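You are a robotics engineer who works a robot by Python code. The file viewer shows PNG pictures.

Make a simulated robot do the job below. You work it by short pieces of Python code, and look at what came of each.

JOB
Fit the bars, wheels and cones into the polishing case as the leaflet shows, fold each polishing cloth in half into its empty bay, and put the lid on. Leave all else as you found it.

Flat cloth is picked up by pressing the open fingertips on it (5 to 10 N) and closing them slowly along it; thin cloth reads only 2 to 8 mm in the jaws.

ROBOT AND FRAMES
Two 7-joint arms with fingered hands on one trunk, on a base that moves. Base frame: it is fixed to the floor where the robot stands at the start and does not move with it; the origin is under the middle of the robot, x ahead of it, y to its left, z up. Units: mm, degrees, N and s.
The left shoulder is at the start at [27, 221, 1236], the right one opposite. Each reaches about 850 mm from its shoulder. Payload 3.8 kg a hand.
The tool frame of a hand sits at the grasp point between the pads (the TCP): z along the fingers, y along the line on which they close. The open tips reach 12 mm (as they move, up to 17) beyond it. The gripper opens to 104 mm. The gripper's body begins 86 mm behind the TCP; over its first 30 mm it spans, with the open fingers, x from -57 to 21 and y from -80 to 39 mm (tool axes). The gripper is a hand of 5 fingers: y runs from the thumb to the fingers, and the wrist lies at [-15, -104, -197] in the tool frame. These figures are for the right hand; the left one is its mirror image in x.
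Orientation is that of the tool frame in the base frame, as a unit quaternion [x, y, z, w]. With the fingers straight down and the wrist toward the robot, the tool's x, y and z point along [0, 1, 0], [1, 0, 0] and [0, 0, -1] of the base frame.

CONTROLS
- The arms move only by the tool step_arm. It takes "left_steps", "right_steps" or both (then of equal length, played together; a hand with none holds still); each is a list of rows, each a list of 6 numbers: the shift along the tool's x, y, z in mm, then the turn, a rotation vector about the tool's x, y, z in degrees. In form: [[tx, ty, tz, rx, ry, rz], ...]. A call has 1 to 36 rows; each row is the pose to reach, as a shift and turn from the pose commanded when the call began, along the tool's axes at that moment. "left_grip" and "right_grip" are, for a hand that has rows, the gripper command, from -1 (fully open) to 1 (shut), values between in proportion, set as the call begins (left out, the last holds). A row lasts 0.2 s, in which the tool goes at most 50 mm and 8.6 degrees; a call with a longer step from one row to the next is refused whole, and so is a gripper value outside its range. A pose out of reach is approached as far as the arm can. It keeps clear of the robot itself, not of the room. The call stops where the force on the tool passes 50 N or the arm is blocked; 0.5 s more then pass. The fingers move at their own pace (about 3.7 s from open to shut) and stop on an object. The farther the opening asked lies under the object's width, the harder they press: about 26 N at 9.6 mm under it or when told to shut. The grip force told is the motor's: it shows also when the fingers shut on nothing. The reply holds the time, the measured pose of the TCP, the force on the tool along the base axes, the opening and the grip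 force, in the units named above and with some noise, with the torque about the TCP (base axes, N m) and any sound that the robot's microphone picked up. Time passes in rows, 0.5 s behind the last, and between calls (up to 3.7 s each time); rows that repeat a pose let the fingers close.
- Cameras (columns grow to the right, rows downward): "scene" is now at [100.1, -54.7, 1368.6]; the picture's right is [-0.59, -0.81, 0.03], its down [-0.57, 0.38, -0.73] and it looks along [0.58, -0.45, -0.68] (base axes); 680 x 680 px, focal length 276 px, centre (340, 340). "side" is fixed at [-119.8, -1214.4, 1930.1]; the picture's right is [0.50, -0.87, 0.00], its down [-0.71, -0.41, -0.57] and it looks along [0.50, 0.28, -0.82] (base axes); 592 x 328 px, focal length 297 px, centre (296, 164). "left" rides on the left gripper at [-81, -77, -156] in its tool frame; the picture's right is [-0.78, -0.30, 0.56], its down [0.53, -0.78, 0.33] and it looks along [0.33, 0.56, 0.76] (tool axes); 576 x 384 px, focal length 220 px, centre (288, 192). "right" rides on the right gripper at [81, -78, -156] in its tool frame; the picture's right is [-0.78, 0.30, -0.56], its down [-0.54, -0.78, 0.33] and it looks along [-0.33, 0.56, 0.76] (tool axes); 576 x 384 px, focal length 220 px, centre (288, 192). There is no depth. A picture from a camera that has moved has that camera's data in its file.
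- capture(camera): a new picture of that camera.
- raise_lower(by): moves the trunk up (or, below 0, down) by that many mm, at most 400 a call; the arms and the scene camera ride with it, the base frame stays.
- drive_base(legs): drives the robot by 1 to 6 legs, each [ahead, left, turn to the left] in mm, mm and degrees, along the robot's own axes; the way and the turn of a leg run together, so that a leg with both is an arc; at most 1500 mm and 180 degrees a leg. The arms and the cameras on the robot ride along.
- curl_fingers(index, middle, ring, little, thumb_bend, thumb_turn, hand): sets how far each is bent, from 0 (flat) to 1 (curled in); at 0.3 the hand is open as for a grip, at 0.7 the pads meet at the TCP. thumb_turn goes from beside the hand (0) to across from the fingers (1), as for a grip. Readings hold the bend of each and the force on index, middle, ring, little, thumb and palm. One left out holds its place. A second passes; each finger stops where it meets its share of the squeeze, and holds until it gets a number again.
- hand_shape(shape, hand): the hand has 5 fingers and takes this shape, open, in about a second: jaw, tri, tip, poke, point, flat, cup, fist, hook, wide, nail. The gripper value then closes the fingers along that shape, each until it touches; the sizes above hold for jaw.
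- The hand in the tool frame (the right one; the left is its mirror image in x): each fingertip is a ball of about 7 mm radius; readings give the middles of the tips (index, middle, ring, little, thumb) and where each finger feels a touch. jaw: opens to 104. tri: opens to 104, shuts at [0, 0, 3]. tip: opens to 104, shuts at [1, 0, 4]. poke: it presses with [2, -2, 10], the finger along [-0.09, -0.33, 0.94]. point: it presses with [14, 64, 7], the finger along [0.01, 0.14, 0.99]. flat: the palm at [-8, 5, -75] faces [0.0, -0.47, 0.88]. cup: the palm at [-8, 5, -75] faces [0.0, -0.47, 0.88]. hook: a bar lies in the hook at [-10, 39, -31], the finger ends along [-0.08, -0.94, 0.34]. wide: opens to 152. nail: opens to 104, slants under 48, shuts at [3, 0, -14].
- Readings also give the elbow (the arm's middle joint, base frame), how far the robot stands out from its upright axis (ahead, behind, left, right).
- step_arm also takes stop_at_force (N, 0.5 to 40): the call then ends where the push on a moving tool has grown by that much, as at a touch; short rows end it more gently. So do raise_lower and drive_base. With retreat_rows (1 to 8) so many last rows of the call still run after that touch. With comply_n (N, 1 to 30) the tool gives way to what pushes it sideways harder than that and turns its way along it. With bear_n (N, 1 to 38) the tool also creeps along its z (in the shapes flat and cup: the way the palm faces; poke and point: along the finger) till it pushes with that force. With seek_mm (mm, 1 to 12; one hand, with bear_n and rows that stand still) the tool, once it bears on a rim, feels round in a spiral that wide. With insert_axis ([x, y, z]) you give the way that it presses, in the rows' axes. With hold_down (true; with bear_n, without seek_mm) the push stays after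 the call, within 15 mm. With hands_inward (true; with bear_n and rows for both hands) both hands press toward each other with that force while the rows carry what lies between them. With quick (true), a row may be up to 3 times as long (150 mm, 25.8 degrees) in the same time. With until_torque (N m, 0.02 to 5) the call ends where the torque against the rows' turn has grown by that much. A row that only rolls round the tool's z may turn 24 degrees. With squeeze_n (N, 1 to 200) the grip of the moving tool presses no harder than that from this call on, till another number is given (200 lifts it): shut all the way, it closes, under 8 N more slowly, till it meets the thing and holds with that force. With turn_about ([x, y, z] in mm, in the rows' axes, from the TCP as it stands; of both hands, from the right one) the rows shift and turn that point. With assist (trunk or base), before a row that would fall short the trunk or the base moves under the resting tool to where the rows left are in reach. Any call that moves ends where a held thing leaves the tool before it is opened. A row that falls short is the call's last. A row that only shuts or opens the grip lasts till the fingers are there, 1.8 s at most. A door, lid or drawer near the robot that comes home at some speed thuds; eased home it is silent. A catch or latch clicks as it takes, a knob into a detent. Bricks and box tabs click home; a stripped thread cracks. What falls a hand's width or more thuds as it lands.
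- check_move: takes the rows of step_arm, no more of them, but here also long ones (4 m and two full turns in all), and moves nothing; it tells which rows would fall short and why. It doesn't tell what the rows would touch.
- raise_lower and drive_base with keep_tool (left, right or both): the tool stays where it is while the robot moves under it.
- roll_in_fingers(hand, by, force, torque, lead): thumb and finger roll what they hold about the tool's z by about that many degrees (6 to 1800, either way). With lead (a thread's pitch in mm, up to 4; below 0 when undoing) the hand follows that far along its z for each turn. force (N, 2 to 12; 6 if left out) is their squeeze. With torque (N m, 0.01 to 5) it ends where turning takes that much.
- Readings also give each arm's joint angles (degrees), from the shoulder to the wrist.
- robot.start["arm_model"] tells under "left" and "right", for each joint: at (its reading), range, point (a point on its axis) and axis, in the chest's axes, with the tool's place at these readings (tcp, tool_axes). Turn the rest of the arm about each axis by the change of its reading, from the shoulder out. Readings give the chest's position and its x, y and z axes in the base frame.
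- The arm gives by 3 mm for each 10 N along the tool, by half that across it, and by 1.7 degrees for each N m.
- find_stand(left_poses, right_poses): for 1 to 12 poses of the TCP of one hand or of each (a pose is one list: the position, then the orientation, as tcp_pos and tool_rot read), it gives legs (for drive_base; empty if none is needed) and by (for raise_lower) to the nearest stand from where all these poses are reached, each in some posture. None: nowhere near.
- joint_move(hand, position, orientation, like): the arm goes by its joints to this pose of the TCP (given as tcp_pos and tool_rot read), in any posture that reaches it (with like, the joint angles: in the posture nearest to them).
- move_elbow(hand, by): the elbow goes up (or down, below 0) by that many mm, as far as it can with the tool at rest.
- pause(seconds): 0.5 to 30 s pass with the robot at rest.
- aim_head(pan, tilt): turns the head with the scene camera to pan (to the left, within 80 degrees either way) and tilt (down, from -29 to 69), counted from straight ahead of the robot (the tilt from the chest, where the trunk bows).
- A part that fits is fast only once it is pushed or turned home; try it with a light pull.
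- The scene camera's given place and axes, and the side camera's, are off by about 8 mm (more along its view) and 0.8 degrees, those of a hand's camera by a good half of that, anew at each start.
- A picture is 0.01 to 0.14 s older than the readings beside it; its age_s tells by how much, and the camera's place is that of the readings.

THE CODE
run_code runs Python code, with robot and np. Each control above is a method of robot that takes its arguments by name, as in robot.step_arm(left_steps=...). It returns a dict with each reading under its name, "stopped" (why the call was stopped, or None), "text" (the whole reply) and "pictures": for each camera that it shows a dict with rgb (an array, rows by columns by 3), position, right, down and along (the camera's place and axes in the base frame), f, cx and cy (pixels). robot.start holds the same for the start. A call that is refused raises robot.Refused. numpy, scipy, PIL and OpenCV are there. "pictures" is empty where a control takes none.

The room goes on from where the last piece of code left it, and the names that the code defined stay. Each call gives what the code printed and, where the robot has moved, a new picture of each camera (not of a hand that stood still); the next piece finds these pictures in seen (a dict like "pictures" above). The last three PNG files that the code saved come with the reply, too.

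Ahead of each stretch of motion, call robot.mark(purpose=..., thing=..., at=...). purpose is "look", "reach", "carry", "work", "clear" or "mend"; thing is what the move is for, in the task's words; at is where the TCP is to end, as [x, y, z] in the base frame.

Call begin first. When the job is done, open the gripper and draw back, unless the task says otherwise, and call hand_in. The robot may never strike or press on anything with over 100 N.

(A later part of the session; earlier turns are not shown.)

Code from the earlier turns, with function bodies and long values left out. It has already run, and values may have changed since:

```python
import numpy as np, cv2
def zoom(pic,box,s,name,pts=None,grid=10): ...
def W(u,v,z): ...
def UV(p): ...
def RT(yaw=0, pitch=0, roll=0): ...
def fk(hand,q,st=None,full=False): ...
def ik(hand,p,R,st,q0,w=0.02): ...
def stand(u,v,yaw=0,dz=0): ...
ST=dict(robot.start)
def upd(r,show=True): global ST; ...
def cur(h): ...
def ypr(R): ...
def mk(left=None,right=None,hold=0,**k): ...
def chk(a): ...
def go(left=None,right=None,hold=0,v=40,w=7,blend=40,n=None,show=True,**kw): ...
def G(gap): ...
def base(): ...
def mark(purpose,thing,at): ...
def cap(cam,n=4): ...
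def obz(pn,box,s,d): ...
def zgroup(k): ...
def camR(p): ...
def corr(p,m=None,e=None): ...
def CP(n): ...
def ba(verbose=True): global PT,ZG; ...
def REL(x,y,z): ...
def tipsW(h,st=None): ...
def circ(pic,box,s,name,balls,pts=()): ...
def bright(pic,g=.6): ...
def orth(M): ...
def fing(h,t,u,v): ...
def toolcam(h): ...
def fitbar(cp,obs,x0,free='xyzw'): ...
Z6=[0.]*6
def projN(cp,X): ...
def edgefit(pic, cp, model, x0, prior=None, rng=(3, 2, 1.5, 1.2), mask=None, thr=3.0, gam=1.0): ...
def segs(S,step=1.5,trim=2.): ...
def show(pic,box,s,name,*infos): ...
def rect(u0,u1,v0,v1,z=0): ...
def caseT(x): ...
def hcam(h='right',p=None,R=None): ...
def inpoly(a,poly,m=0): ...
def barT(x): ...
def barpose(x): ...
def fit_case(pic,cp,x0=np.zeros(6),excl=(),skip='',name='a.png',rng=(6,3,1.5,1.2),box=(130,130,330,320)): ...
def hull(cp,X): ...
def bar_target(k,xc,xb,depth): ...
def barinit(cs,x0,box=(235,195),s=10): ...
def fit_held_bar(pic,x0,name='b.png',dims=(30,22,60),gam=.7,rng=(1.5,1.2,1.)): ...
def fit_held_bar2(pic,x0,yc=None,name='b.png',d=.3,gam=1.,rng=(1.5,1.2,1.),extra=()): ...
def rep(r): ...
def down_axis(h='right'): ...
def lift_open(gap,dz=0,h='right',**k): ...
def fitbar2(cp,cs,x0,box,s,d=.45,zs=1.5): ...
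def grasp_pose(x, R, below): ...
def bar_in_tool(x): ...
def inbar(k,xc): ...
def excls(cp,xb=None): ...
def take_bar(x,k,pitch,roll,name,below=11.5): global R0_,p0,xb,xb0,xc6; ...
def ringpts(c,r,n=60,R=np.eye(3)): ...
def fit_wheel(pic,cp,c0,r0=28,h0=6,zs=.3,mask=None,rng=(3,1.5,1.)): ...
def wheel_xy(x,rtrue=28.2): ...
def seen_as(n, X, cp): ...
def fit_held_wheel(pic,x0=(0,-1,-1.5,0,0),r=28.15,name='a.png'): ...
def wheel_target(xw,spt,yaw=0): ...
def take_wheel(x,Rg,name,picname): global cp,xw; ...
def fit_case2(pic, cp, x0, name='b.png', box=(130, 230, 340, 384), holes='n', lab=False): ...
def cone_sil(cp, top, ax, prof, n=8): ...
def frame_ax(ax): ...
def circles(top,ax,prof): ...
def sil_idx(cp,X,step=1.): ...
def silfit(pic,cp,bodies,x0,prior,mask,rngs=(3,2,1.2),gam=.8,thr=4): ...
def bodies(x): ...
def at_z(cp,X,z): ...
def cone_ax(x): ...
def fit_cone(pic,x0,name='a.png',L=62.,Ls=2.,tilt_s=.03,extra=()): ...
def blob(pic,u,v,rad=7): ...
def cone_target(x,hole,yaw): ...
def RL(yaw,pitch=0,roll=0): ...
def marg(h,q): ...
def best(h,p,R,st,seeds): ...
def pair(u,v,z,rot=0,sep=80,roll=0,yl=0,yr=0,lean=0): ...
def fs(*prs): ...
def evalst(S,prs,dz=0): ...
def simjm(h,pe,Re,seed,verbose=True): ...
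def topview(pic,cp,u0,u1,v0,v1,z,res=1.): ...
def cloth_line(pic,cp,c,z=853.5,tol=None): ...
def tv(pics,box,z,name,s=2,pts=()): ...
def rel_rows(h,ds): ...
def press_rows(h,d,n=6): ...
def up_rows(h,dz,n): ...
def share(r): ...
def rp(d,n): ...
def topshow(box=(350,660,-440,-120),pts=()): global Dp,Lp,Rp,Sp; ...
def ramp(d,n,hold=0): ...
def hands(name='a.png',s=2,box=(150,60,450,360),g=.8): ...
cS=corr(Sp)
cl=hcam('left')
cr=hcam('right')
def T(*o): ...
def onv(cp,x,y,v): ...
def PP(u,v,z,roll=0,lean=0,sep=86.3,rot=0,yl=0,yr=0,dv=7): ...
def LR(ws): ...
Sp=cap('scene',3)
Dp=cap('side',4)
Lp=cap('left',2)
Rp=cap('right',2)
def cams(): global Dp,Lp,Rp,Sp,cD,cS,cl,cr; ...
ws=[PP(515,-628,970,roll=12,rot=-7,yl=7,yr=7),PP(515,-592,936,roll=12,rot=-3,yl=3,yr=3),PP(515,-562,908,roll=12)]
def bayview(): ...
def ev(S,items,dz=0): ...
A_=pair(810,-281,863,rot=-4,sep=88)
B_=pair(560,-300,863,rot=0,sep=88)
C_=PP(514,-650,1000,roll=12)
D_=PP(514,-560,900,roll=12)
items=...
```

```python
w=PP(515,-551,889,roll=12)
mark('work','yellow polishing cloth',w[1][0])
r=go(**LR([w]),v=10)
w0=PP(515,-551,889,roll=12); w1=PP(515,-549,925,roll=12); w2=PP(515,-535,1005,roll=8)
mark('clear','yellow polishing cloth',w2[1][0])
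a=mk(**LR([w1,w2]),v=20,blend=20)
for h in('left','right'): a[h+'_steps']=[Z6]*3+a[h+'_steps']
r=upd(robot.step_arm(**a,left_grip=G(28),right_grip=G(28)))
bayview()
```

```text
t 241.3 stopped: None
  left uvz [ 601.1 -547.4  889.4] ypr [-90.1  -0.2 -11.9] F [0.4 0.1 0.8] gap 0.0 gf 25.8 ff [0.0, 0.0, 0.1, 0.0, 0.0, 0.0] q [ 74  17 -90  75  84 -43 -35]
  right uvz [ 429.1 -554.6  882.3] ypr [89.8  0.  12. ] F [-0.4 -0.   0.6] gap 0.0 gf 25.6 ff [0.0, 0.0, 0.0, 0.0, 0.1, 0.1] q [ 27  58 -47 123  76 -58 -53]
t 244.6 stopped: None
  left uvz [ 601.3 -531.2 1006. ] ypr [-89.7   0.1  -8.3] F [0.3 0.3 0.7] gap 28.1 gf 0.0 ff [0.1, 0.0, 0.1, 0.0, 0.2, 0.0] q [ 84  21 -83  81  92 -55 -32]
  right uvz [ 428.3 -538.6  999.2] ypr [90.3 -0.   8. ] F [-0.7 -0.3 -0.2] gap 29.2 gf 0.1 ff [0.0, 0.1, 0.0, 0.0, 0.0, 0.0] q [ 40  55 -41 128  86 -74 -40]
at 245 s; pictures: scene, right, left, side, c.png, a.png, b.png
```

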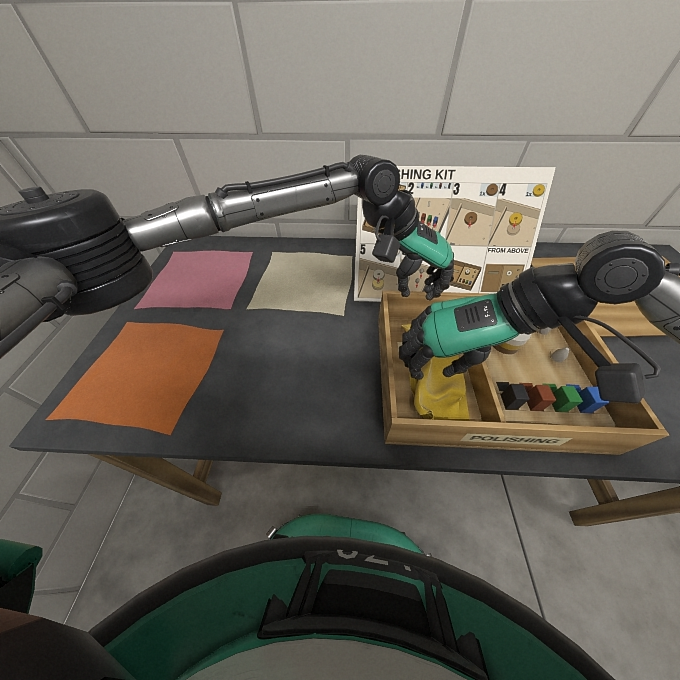

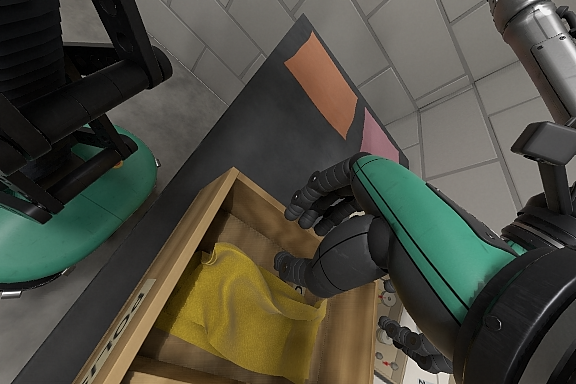

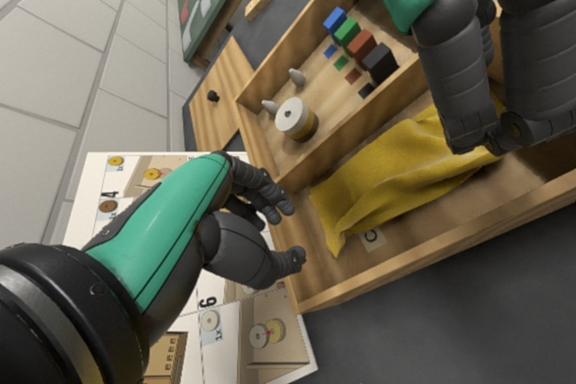

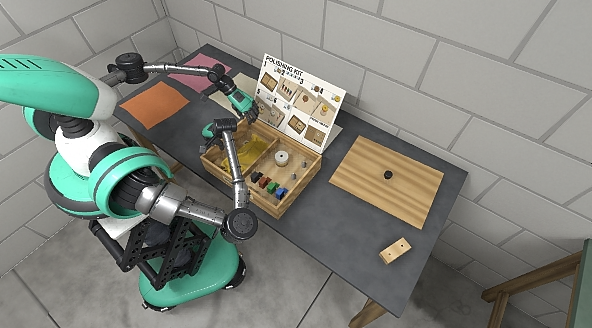

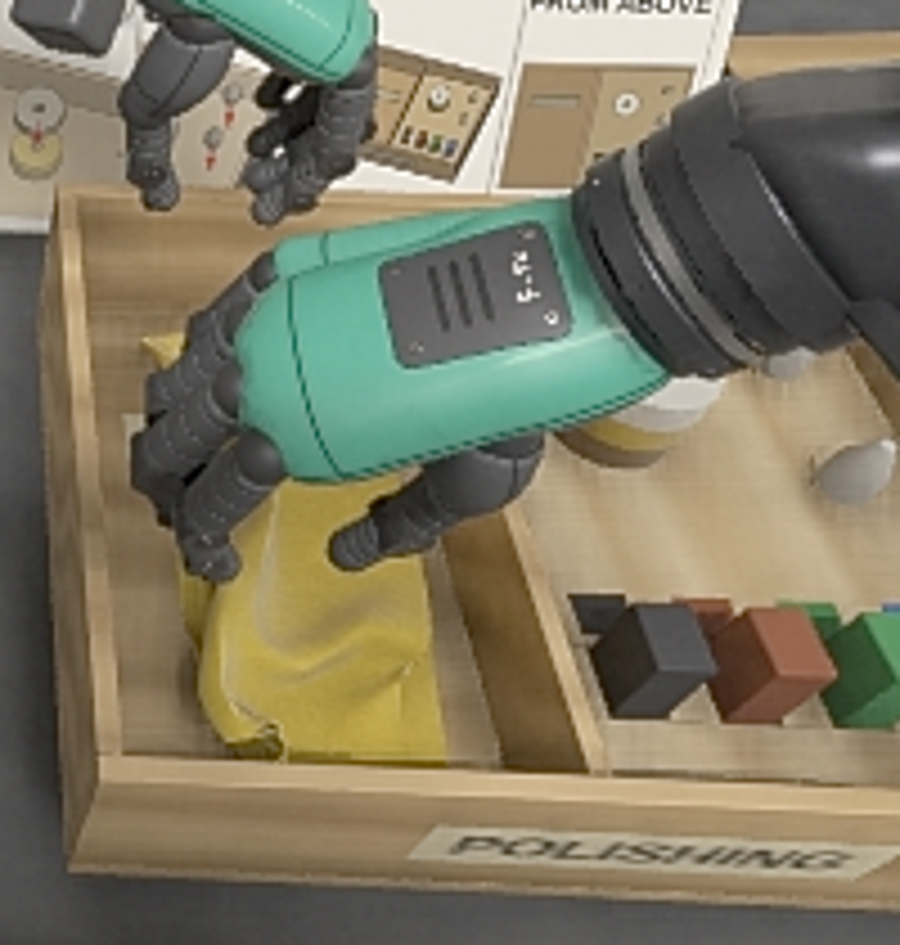

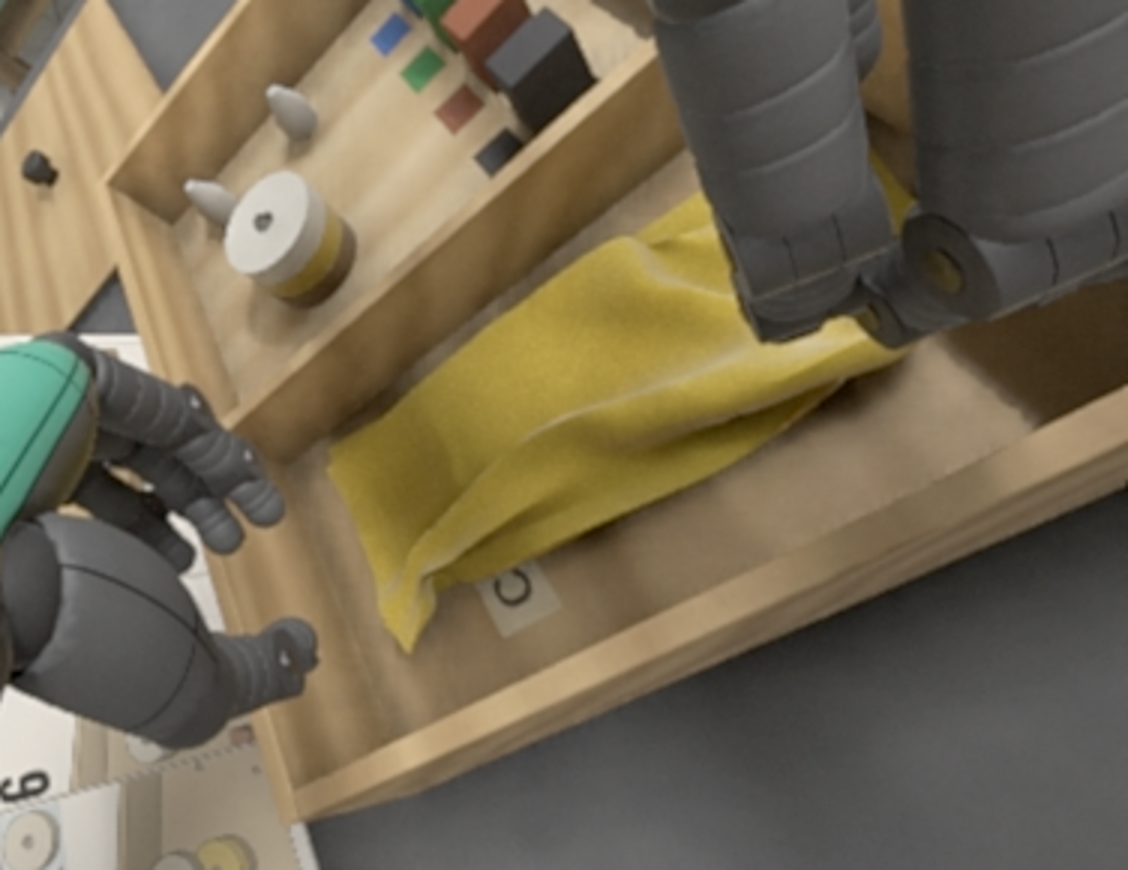

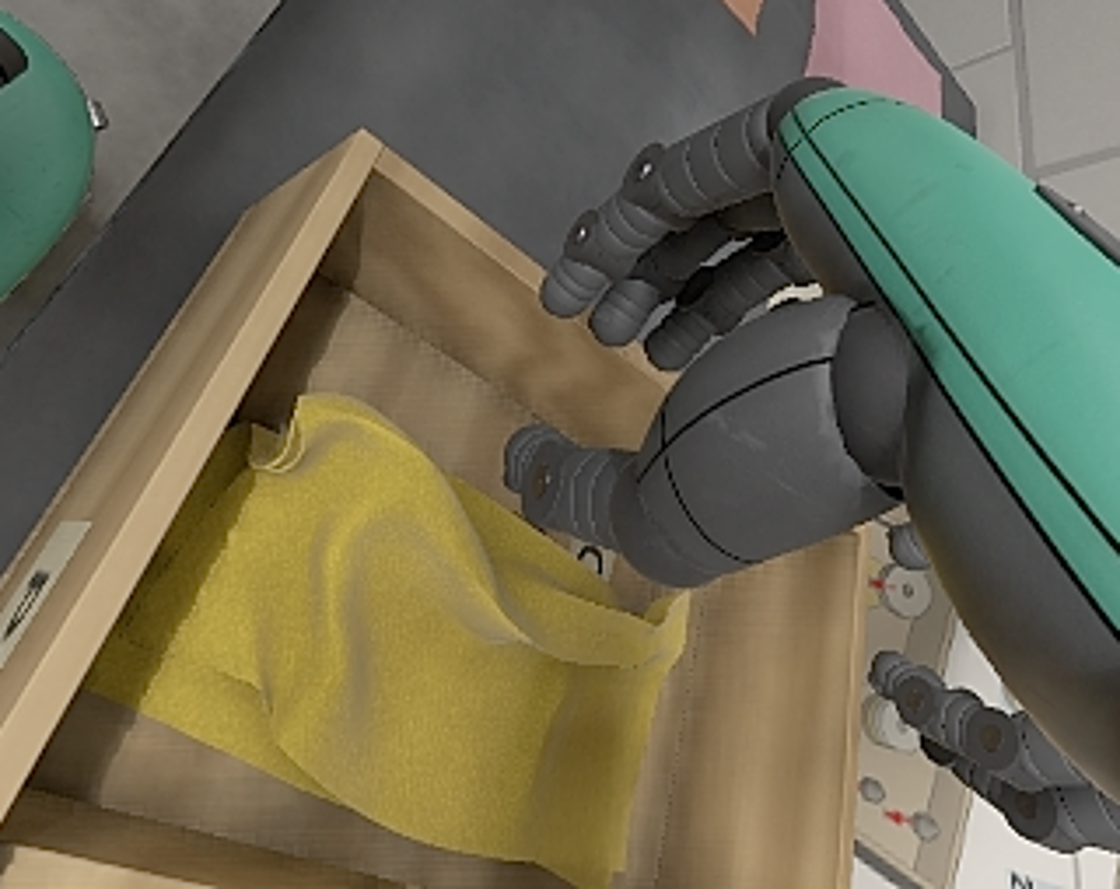

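```python
tv([(bright(Sp,.7),cS),(bright(Lp,.7),cl),(bright(Rp,.7),cr)],(360,680,-675,-475),865,'a.png',s=2.5)
zoom(bright(Dp,.7),(205,115,290,195),11,'b.png',grid=0)
print('ridge top',);T((cl,200+520/3,40+440/3),(cr,130+530/3.5,130+645/3.5))
print('far tip');T((cl,200+410/3,40+648/3),(cr,130+686/3.5,130+592/3.5),(cS,370+142/4.5,250+342/4.5))
print('near tuft');T((cr,130+298/3.5,130+398/3.5),(cS,370+222/4.5,250+742/4.5))
print('far corner');T((cl,200+330/3,40+472/3),(cr,130+608/3.5,130+889/3.5))
```

```text
ridge top
[ 541.8 -579.4  881.8] [2.1, 2.1]
far tip
[ 631.6 -529.2  874.6] [2.5, 3.5, 2.0]
near tuft
[ 412.7 -540.6  880.2] [0.6, 0.6]
far corner
[ 649.1 -648.   846.5] [3.6, 3.6]
at 245 s; pictures: a.png, b.png
```

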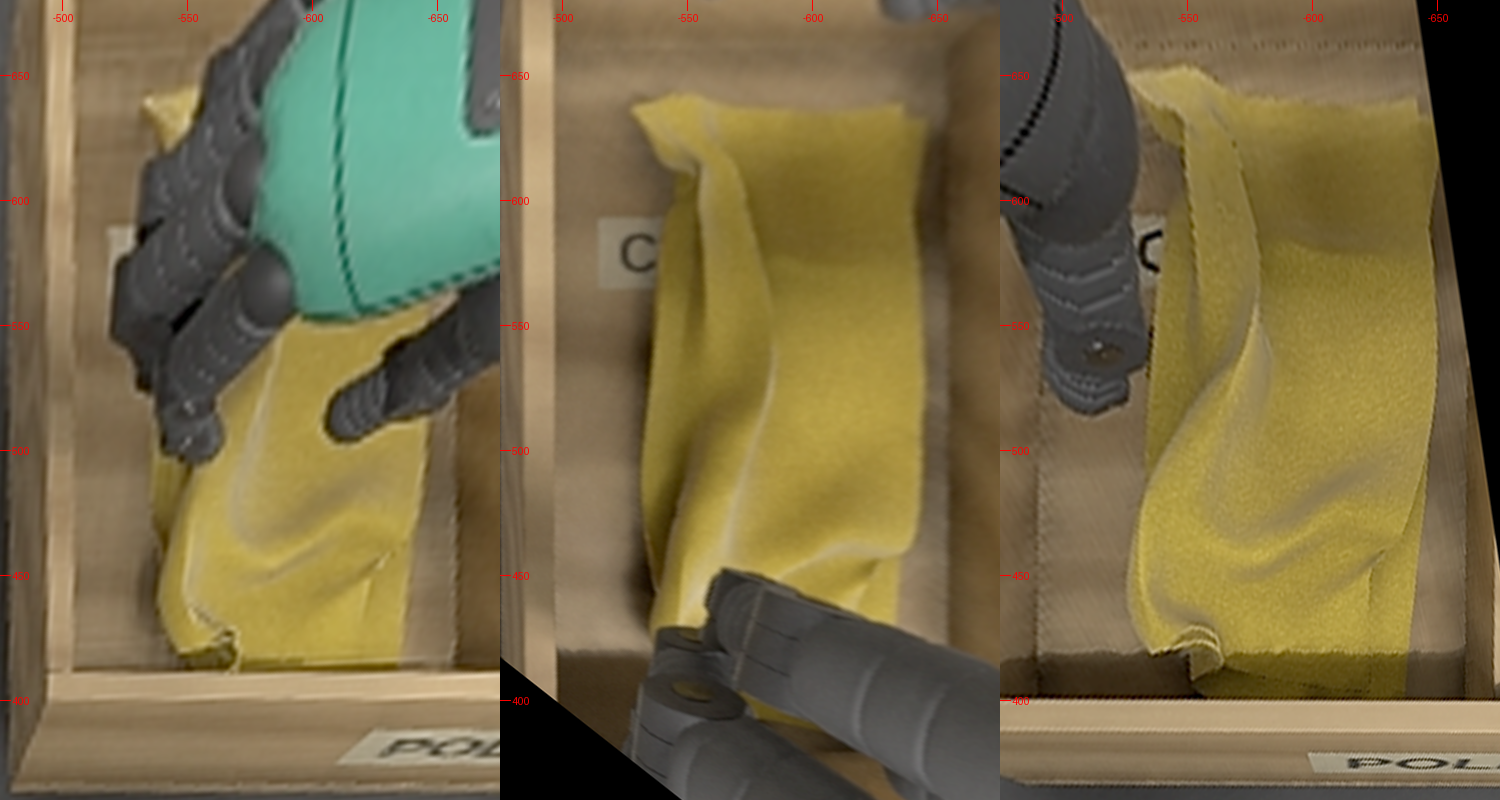

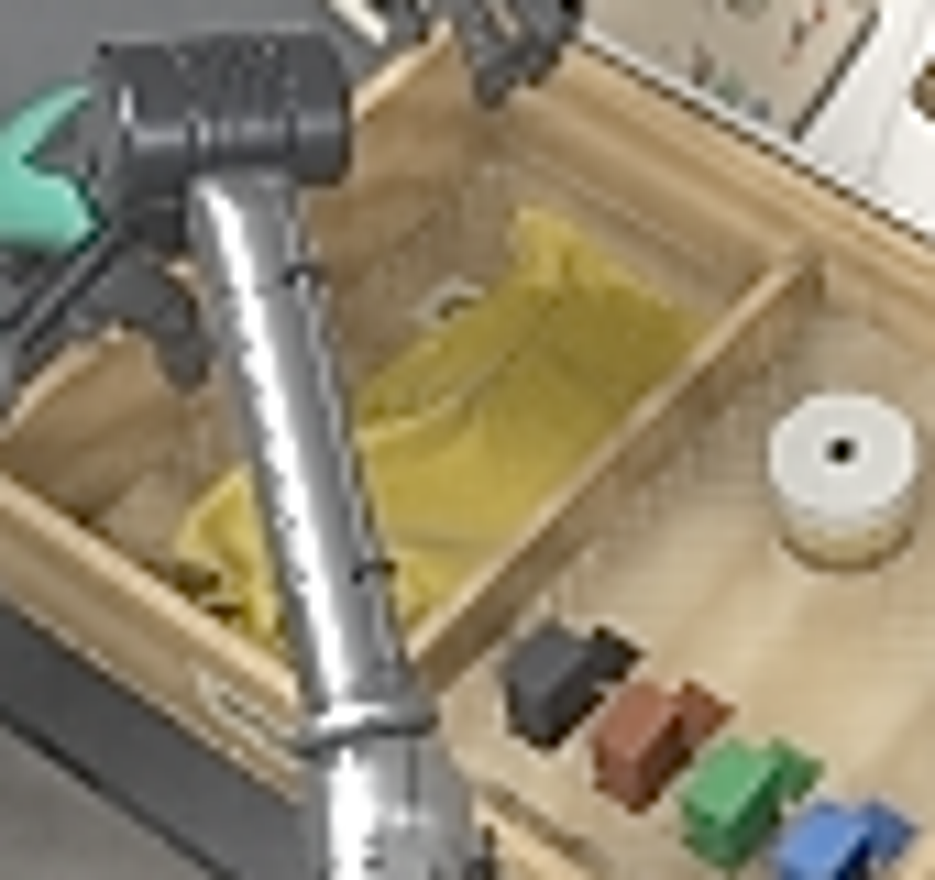

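```python
tv([(bright(Sp,.8),cS)],(340,980,-480,200),853.5,'a.png',s=1.5)
print(cloth_line(Sp,cS,(812,-282)))
print(cloth_line(Sp,cS,(812,20)))
print(cloth_line(Sp,cS,(505,16)))
pt=(W(716,-274,880),RT(-92,1,0))
a=mk(left=[(W(620,-400,1000),RT(-90,0,-4)),(W(716,-274,930),RT(-92,1,0)),pt,(W(716,-274,860),RT(-92,1,0)),(W(420,-300,860),RT(-90,1,0))],v=45); chk(a)
q,e,_=ik('left',*pt,ST,ST['left_joint angles']); print(q,e)
q,e,_=ik('left',W(410,-320,866),RT(-90,1,0),ST,q); print(q,e)
```

```text
([(np.float64(900.0), np.float64(-287.0), 247), (np.float64(812.0), np.float64(-283.5), 254), (np.float64(724.0), np.float64(-275.5), 248)], (np.float64(687.0), np.float64(942.0)), np.int64(63162))
([(np.float64(900.0), np.float64(20.0), 249), (np.float64(812.0), np.float64(16.0), 255), (np.float64(724.0), np.float64(17.5), 246)], (np.float64(688.0), np.float64(942.0)), np.int64(62896))
([(np.float64(593.0), np.float64(11.0), 245), (np.float64(505.0), np.float64(15.0), 257), (np.float64(417.0), np.float64(26.0), 249)], (np.float64(378.0), np.float64(632.0)), np.int64(62637))
17 rows: left hand would fall short: row 9 (row 9: the arm is stretched; short by 8.0 mm and 0.0 degrees; another posture of the arm reaches the last pose; with assist the robot looks for a place from which the rows are in reach)
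left fingertips at the last pose, as now bent (base frame): [[373.0, -367.0, 858.0], [390.0, -369.0, 858.0], [407.0, -372.0, 862.0], [421.0, -374.0, 874.0], [384.0, -325.0, 858.0]]
[ 75.5  13.7 -68.6  12.2 108.5 -78.8 -97.8] 0.7158445924136767
[ 51.3  69.  -78.6 124.5  85.9 -43.6 -40.2] 0.01773609876367856
at 245 s; pictures: scene, side, a.png
```

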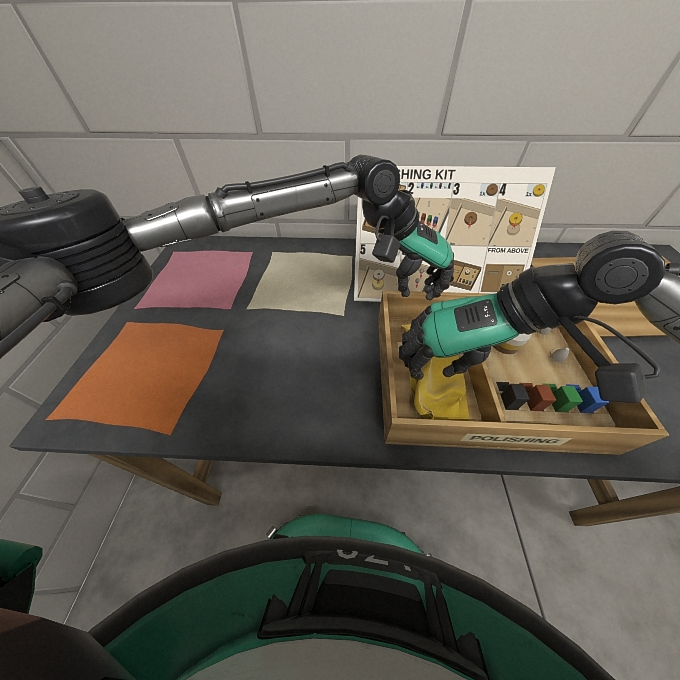

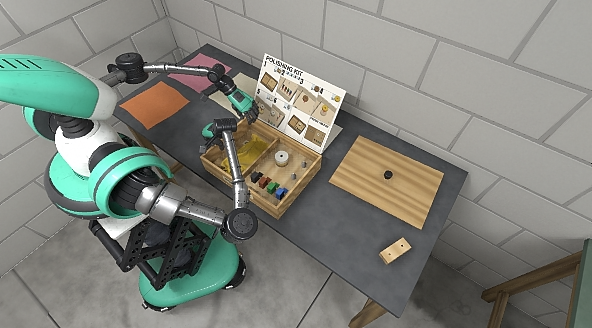

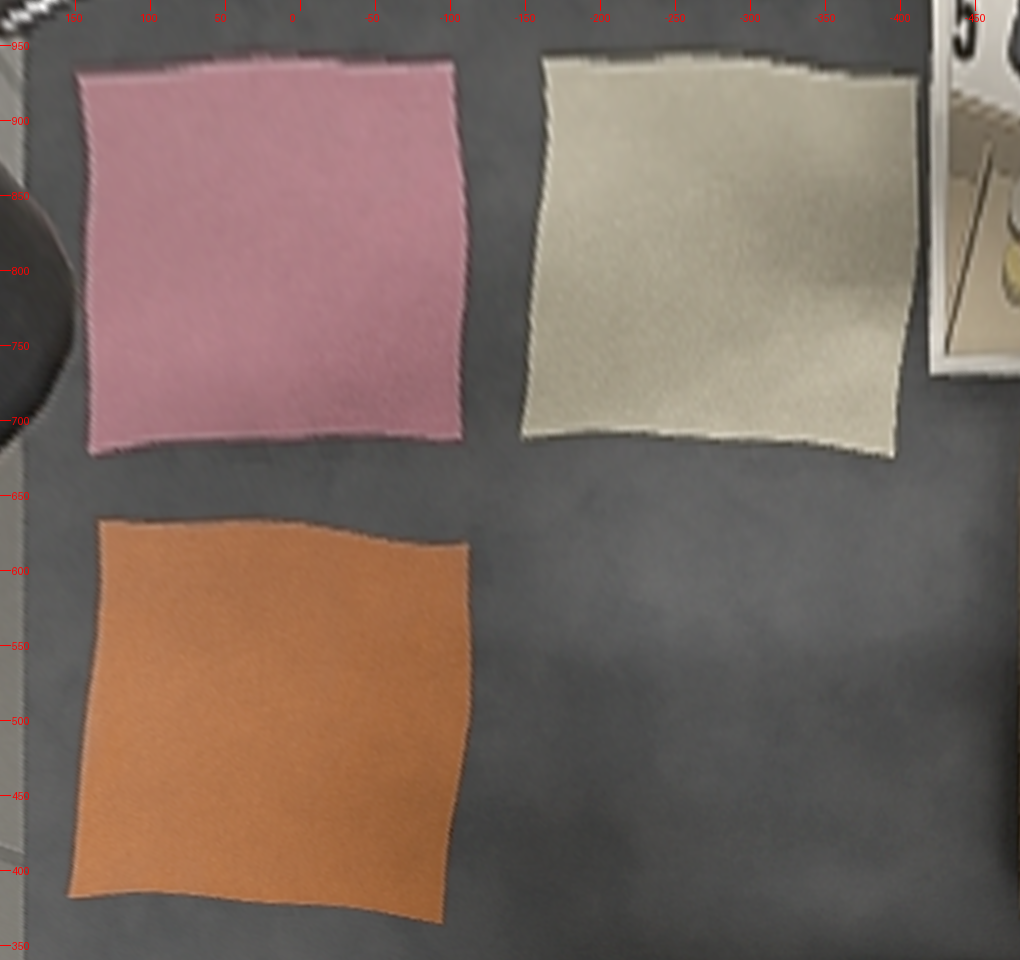

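```python
Rb=RT(-58,1,0)
pt=(W(724,-272,876),Rb)
a=mk(left=[(W(620,-420,1005),RT(-80,0,-4)),(W(724,-272,925),Rb),pt],v=32,blend=40); chk(a)
q,e,_=ik('left',W(724,-272,864),Rb,ST,ST['left_joint angles']); print(q,e)
if q[3]>25:
    mark('reach','beige polishing cloth',pt[0])
    r=upd(robot.step_arm(**a,left_grip=G(50)))
    M0={h:(np.array(r[h+'_ft_force']),np.array(r[h+'_moment'])) for h in('left','right')}
    r=upd(robot.step_arm(left_steps=[Z6]*5,bear_n=4.5)); share(r)
```

```text
13 rows: every row is in reach
left fingertips at the last pose, as now bent (base frame): [[690.0, -376.0, 873.0], [706.0, -369.0, 872.0], [721.0, -362.0, 876.0], [734.0, -357.0, 888.0], [677.0, -335.0, 873.0]]
[ 68.3  36.1 -76.7  55.6 102.1 -47.9 -47.4] 0.005863036412030297
t 247.7 stopped: None
  left uvz [ 723.6 -272.   876. ] ypr [-58.2   0.6   0. ] F [ 0.7 -0.1  0.4] gap 49.1 gf 0.0 ff [0.0, 0.1, 0.1, 0.0, 0.0, 0.0] q [ 70  37 -79  57 103 -48 -46]
  right uvz [ 428.3 -538.3  999.3] ypr [90.3 -0.   8. ] F [-0.4 -0.2  0.2] gap 29.2 gf 0.1 ff [0.0, 0.0, 0.0, 0.0, 0.0, 0.0] q [ 40  55 -41 128  86 -74 -40]
t 249.0 stopped: None
  left uvz [ 723.9 -271.9  868.7] ypr [-58.2   0.7   0. ] F [0.5 0.2 0.6] gap 49.1 gf 0.1 ff [0.1, 0.0, 0.0, 0.0, 0.1, 0.1] q [ 70  36 -79  56 103 -48 -47]
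  right uvz [ 428.2 -538.4  999.2] ypr [90.3 -0.   8. ] F [-0.4 -0.2  0.2] gap 29.2 gf 0.1 ff [0.1, 0.0, 0.0, 0.1, 0.0, 0.1] q [ 40  55 -41 128  86 -74 -40]
left F tool [-0.6 -0.5 -1.4] M tool [-0.04, 0.08, -0.04] centre of pressure y 27 [[-6.4, 32.2, 3.5], [11.5, 32.0, 4.2], [28.0, 33.2, -0.2], [42.1, 33.9, -12.0], [0.0, -33.1, 3.2]]
right F tool [-0.3  0.   0.1] M tool [-0.01, 0.03, -0.02] centre of pressure y None [[6.6, 20.6, 3.5], [-10.6, 21.2, 4.2], [-27.9, 21.5, 0.2], [-43.9, 23.6, -11.8], [0.4, -21.9, 2.8]]
at 249 s; pictures: scene, left, side
```

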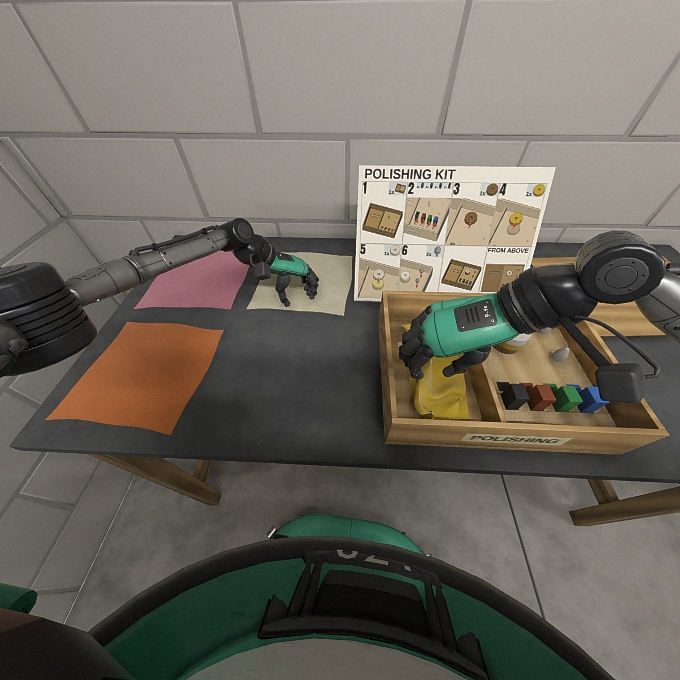

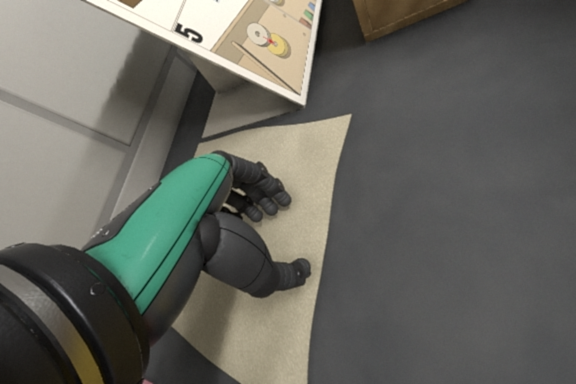

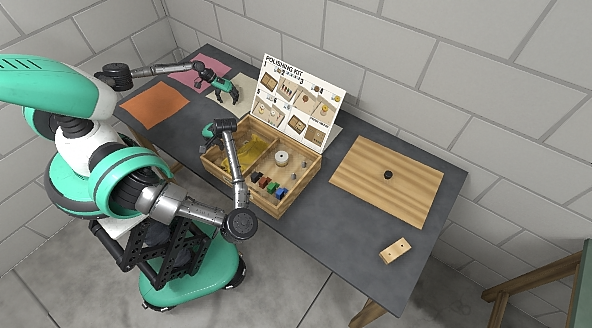

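```python
z=UV(cur('left')[0])[2]
end=(W(414,-312,z),RT(-54.7,1,0))
a=mk(left=[(W(520,-277,z),RT(-56,1,0)),end],v=20,blend=60)
a['left_steps']=[Z6]*3+a['left_steps']; chk(a)
mark('carry','beige polishing cloth',end[0])
r=upd(robot.step_arm(**a,bear_n=5)); share(r)
cams(); tv([(bright(Sp,.8),cS),(bright(Lp,.8),cl)],(340,700,-480,-140),853.5,'a.png',s=2)
```

```text
21 rows: every row is in reach
left fingertips at the last pose, as now bent (base frame): [[384.0, -390.0, 865.0], [399.0, -382.0, 865.0], [415.0, -375.0, 869.0], [427.0, -369.0, 881.0], [358.0, -330.0, 865.0]]
t 253.5 stopped: None
  left uvz [ 415.2 -312.6  866.6] ypr [-54.9   0.9  -0.1] F [4.2 1.5 5.7] gap 50.8 gf 0.0 ff [0.0, 0.0, 0.1, 0.0, 0.1, 0.0] q [ 50  74 -84 135  41 -38  24]
  right uvz [ 428.4 -538.3  999.1] ypr [90.3 -0.   8. ] F [-0.5 -0.1  0.4] gap 29.2 gf 0.1 ff [0.0, 0.0, 0.0, 0.0, 0.1, 0.0] q [ 40  55 -41 128  86 -74 -40]
left F tool [ 3.8  0.7 -5.3] M tool [0.16, 0.03, 0.12] centre of pressure y -29 [[-6.4, 32.2, 3.5], [11.5, 32.0, 4.2], [28.0, 33.2, -0.2], [42.1, 33.9, -12.0], [0.0, -33.1, 3.2]]
right F tool [ 0.1  0.2 -0.2] M tool [0.03, -0.03, 0.01] centre of pressure y None [[6.6, 20.6, 3.5], [-10.6, 21.2, 4.2], [-27.9, 21.5, 0.2], [-43.9, 23.6, -11.8], [0.4, -21.9, 2.8]]
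at 254 s; pictures: scene, left, side, a.png
```

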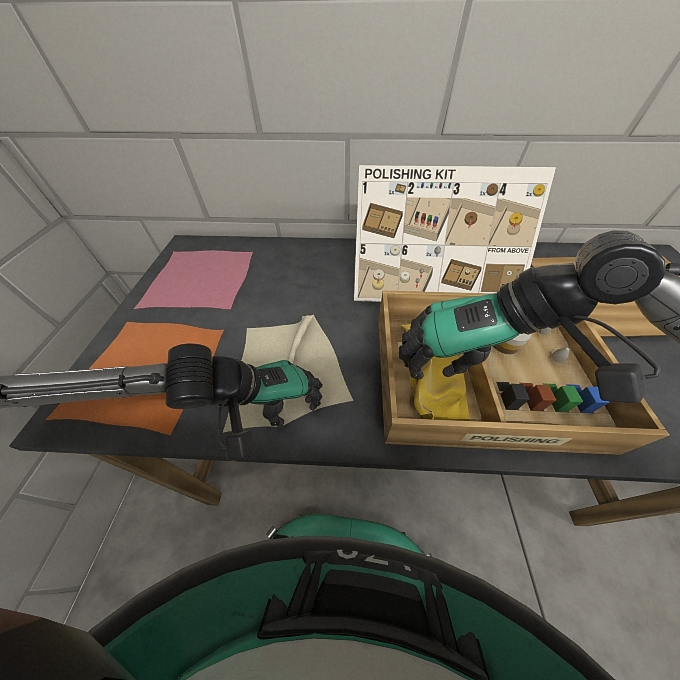

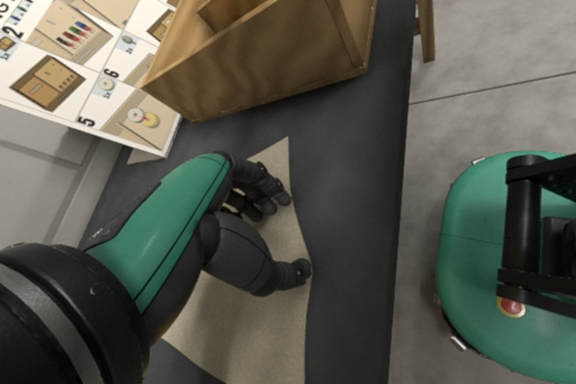

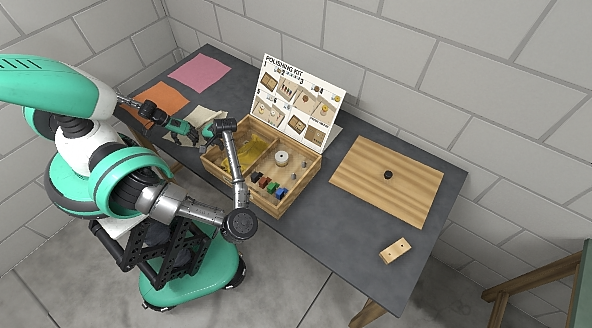

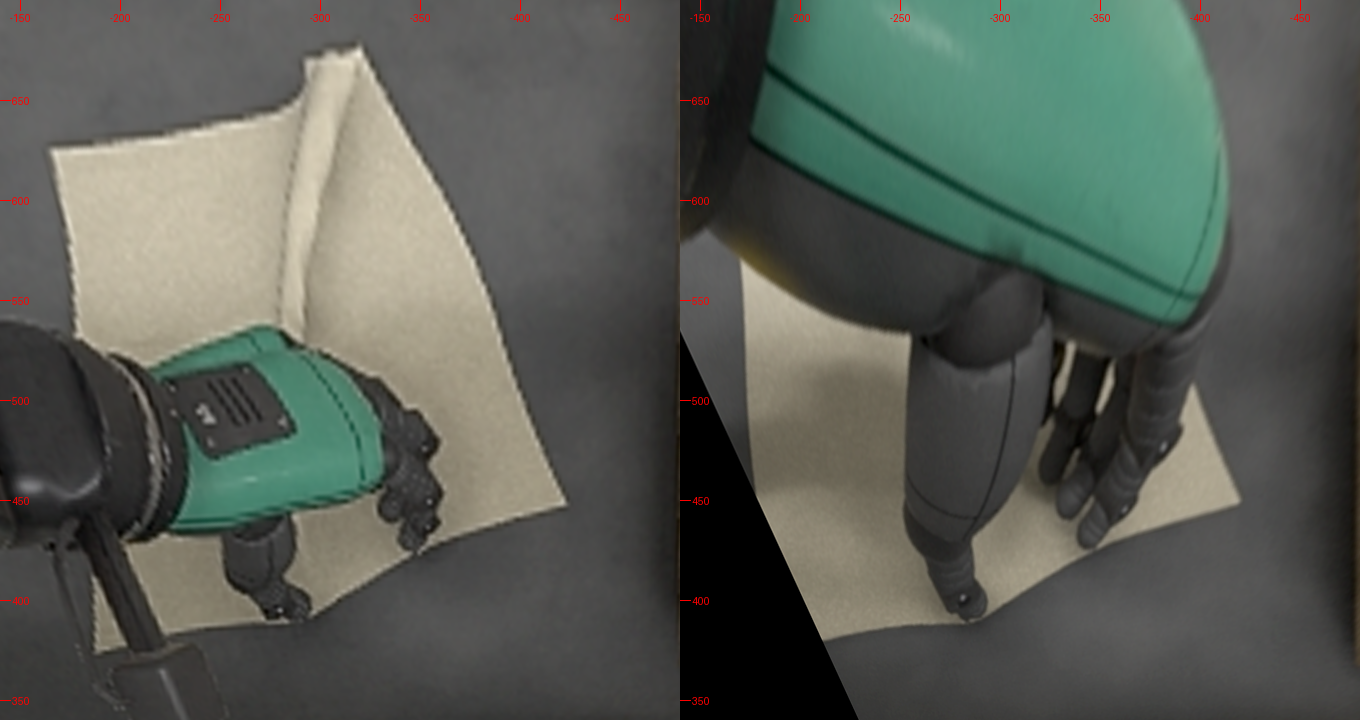

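```python
lw=[(W(425,-312,912),RT(-56,0,0)),(W(600,-330,922),RT(-72,-3,0))]
rw=[(W(435,-490,1000),RT(90,1,6)),(W(455,-385,985),RT(90,3,1)),(W(464,-373,900),RT(90,4,0))]
a=mk(left=lw,right=rw,v=22,blend=30); chk(a)
mark('mend','beige polishing cloth',lw[-1][0])
r=upd(robot.step_arm(**a,left_grip=G(14)))
cams(); tv([(bright(Sp,.8),cS),(bright(Lp,.8),cl),(bright(Rp,.8),cr)],(340,700,-480,-140),853.5,'a.png',s=1.6)
```

```text
13 rows: every row is in reach
left fingertips at the last pose, as now bent (base frame): [[557.0, -429.0, 915.0], [573.0, -425.0, 915.0], [590.0, -423.0, 919.0], [604.0, -422.0, 931.0], [549.0, -364.0, 919.0]]
right fingertips at the last pose, as now bent (base frame): [[415.0, -403.0, 897.0], [431.0, -405.0, 897.0], [448.0, -407.0, 901.0], [463.0, -407.0, 914.0], [415.0, -446.0, 896.0]]
t 256.7 stopped: None
  left uvz [ 598.8 -328.9  919.9] ypr [-71.4  -2.8   0.3] F [0.5 0.2 0.4] gap 13.2 gf 0.0 ff [0.0, 0.1, 0.0, 0.1, 0.0, 0.0] q [ 68  50 -76  94  90 -55 -29]
  right uvz [ 464.3 -373.1  900. ] ypr [90.   3.5 -0.2] F [-0.4  0.2  0.3] gap 29.2 gf 0.0 ff [0.0, 0.0, 0.0, 0.0, 0.0, 0.0] q [ 45  24 -60 101  71 -68 -36]
at 257 s; pictures: scene, right, left, side, a.png
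```

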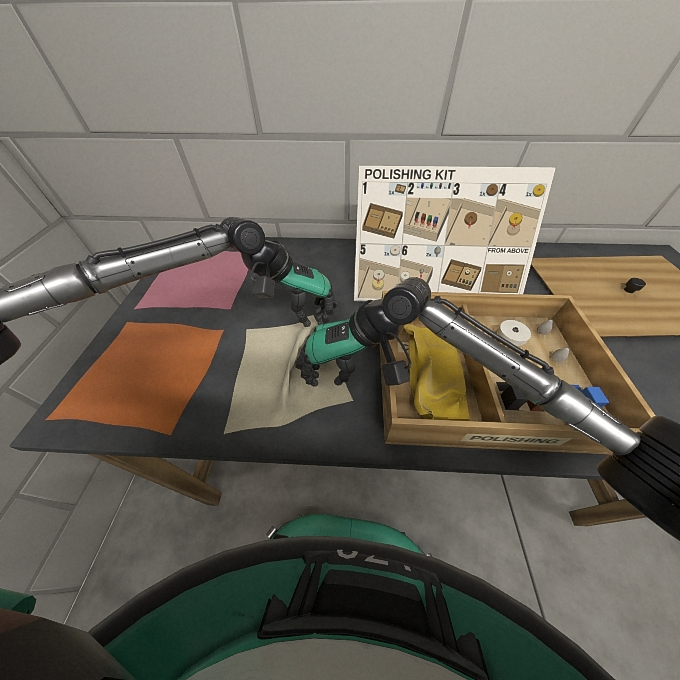

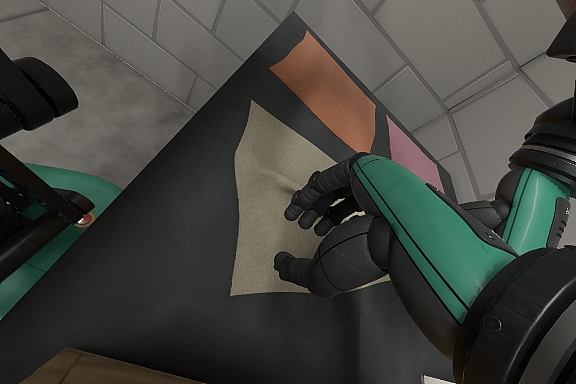

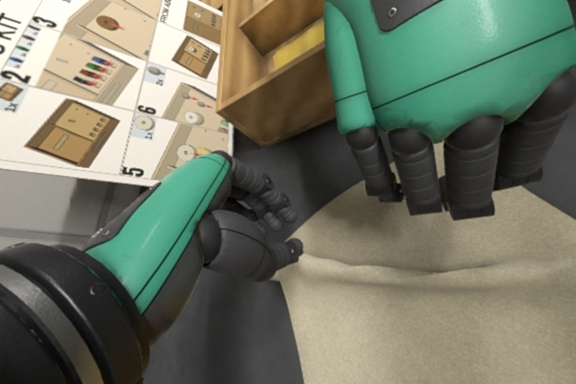

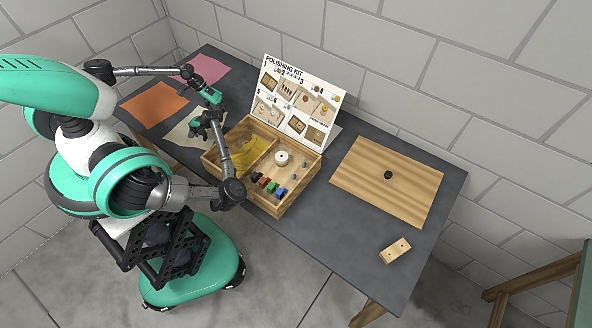

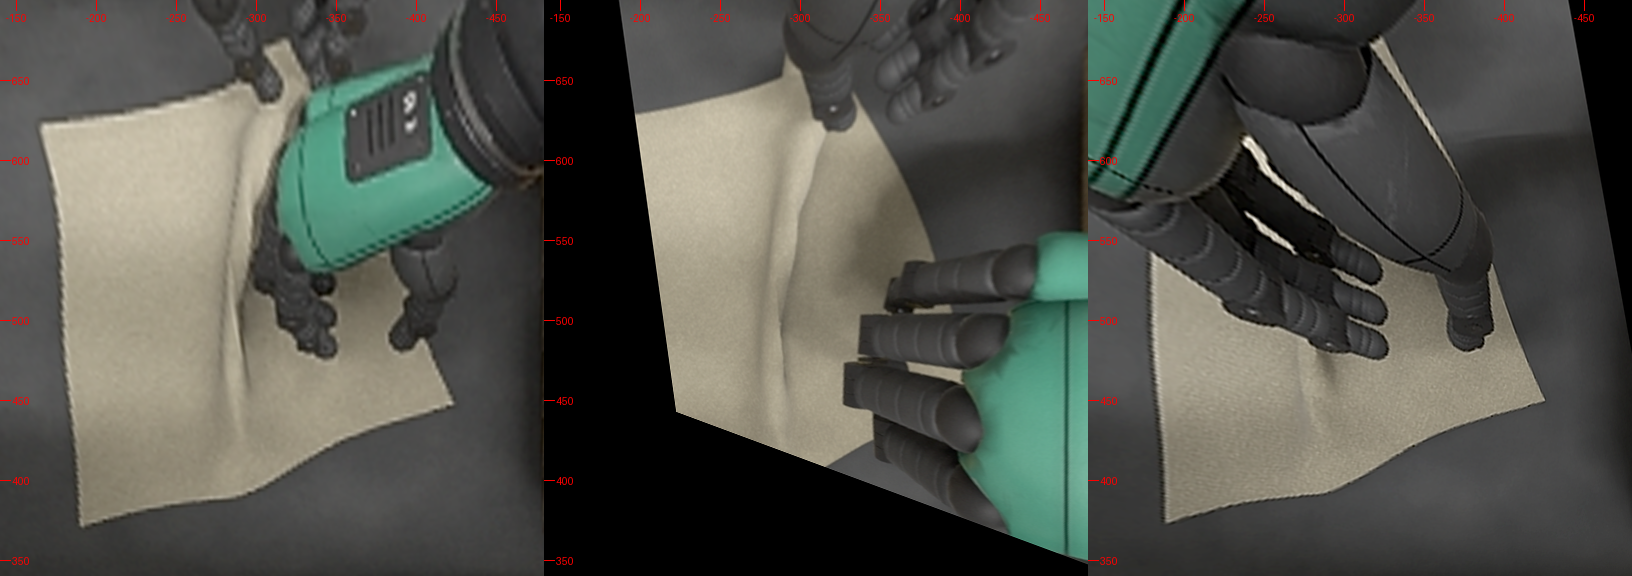

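```python
Dp=cap('side',8)
zoom(bright(Dp,.8),(165,85,245,160),12,'a.png',grid=10)
zoom(bright(Lp,.8),(240,170,480,330),5,'b.png',grid=10)
Sp=cap('scene',6); zoom(bright(Sp,.8),(265,295,345,375),12,'c.png',grid=10)
```

```text
at 257 s; pictures: a.png, b.png, c.png
```

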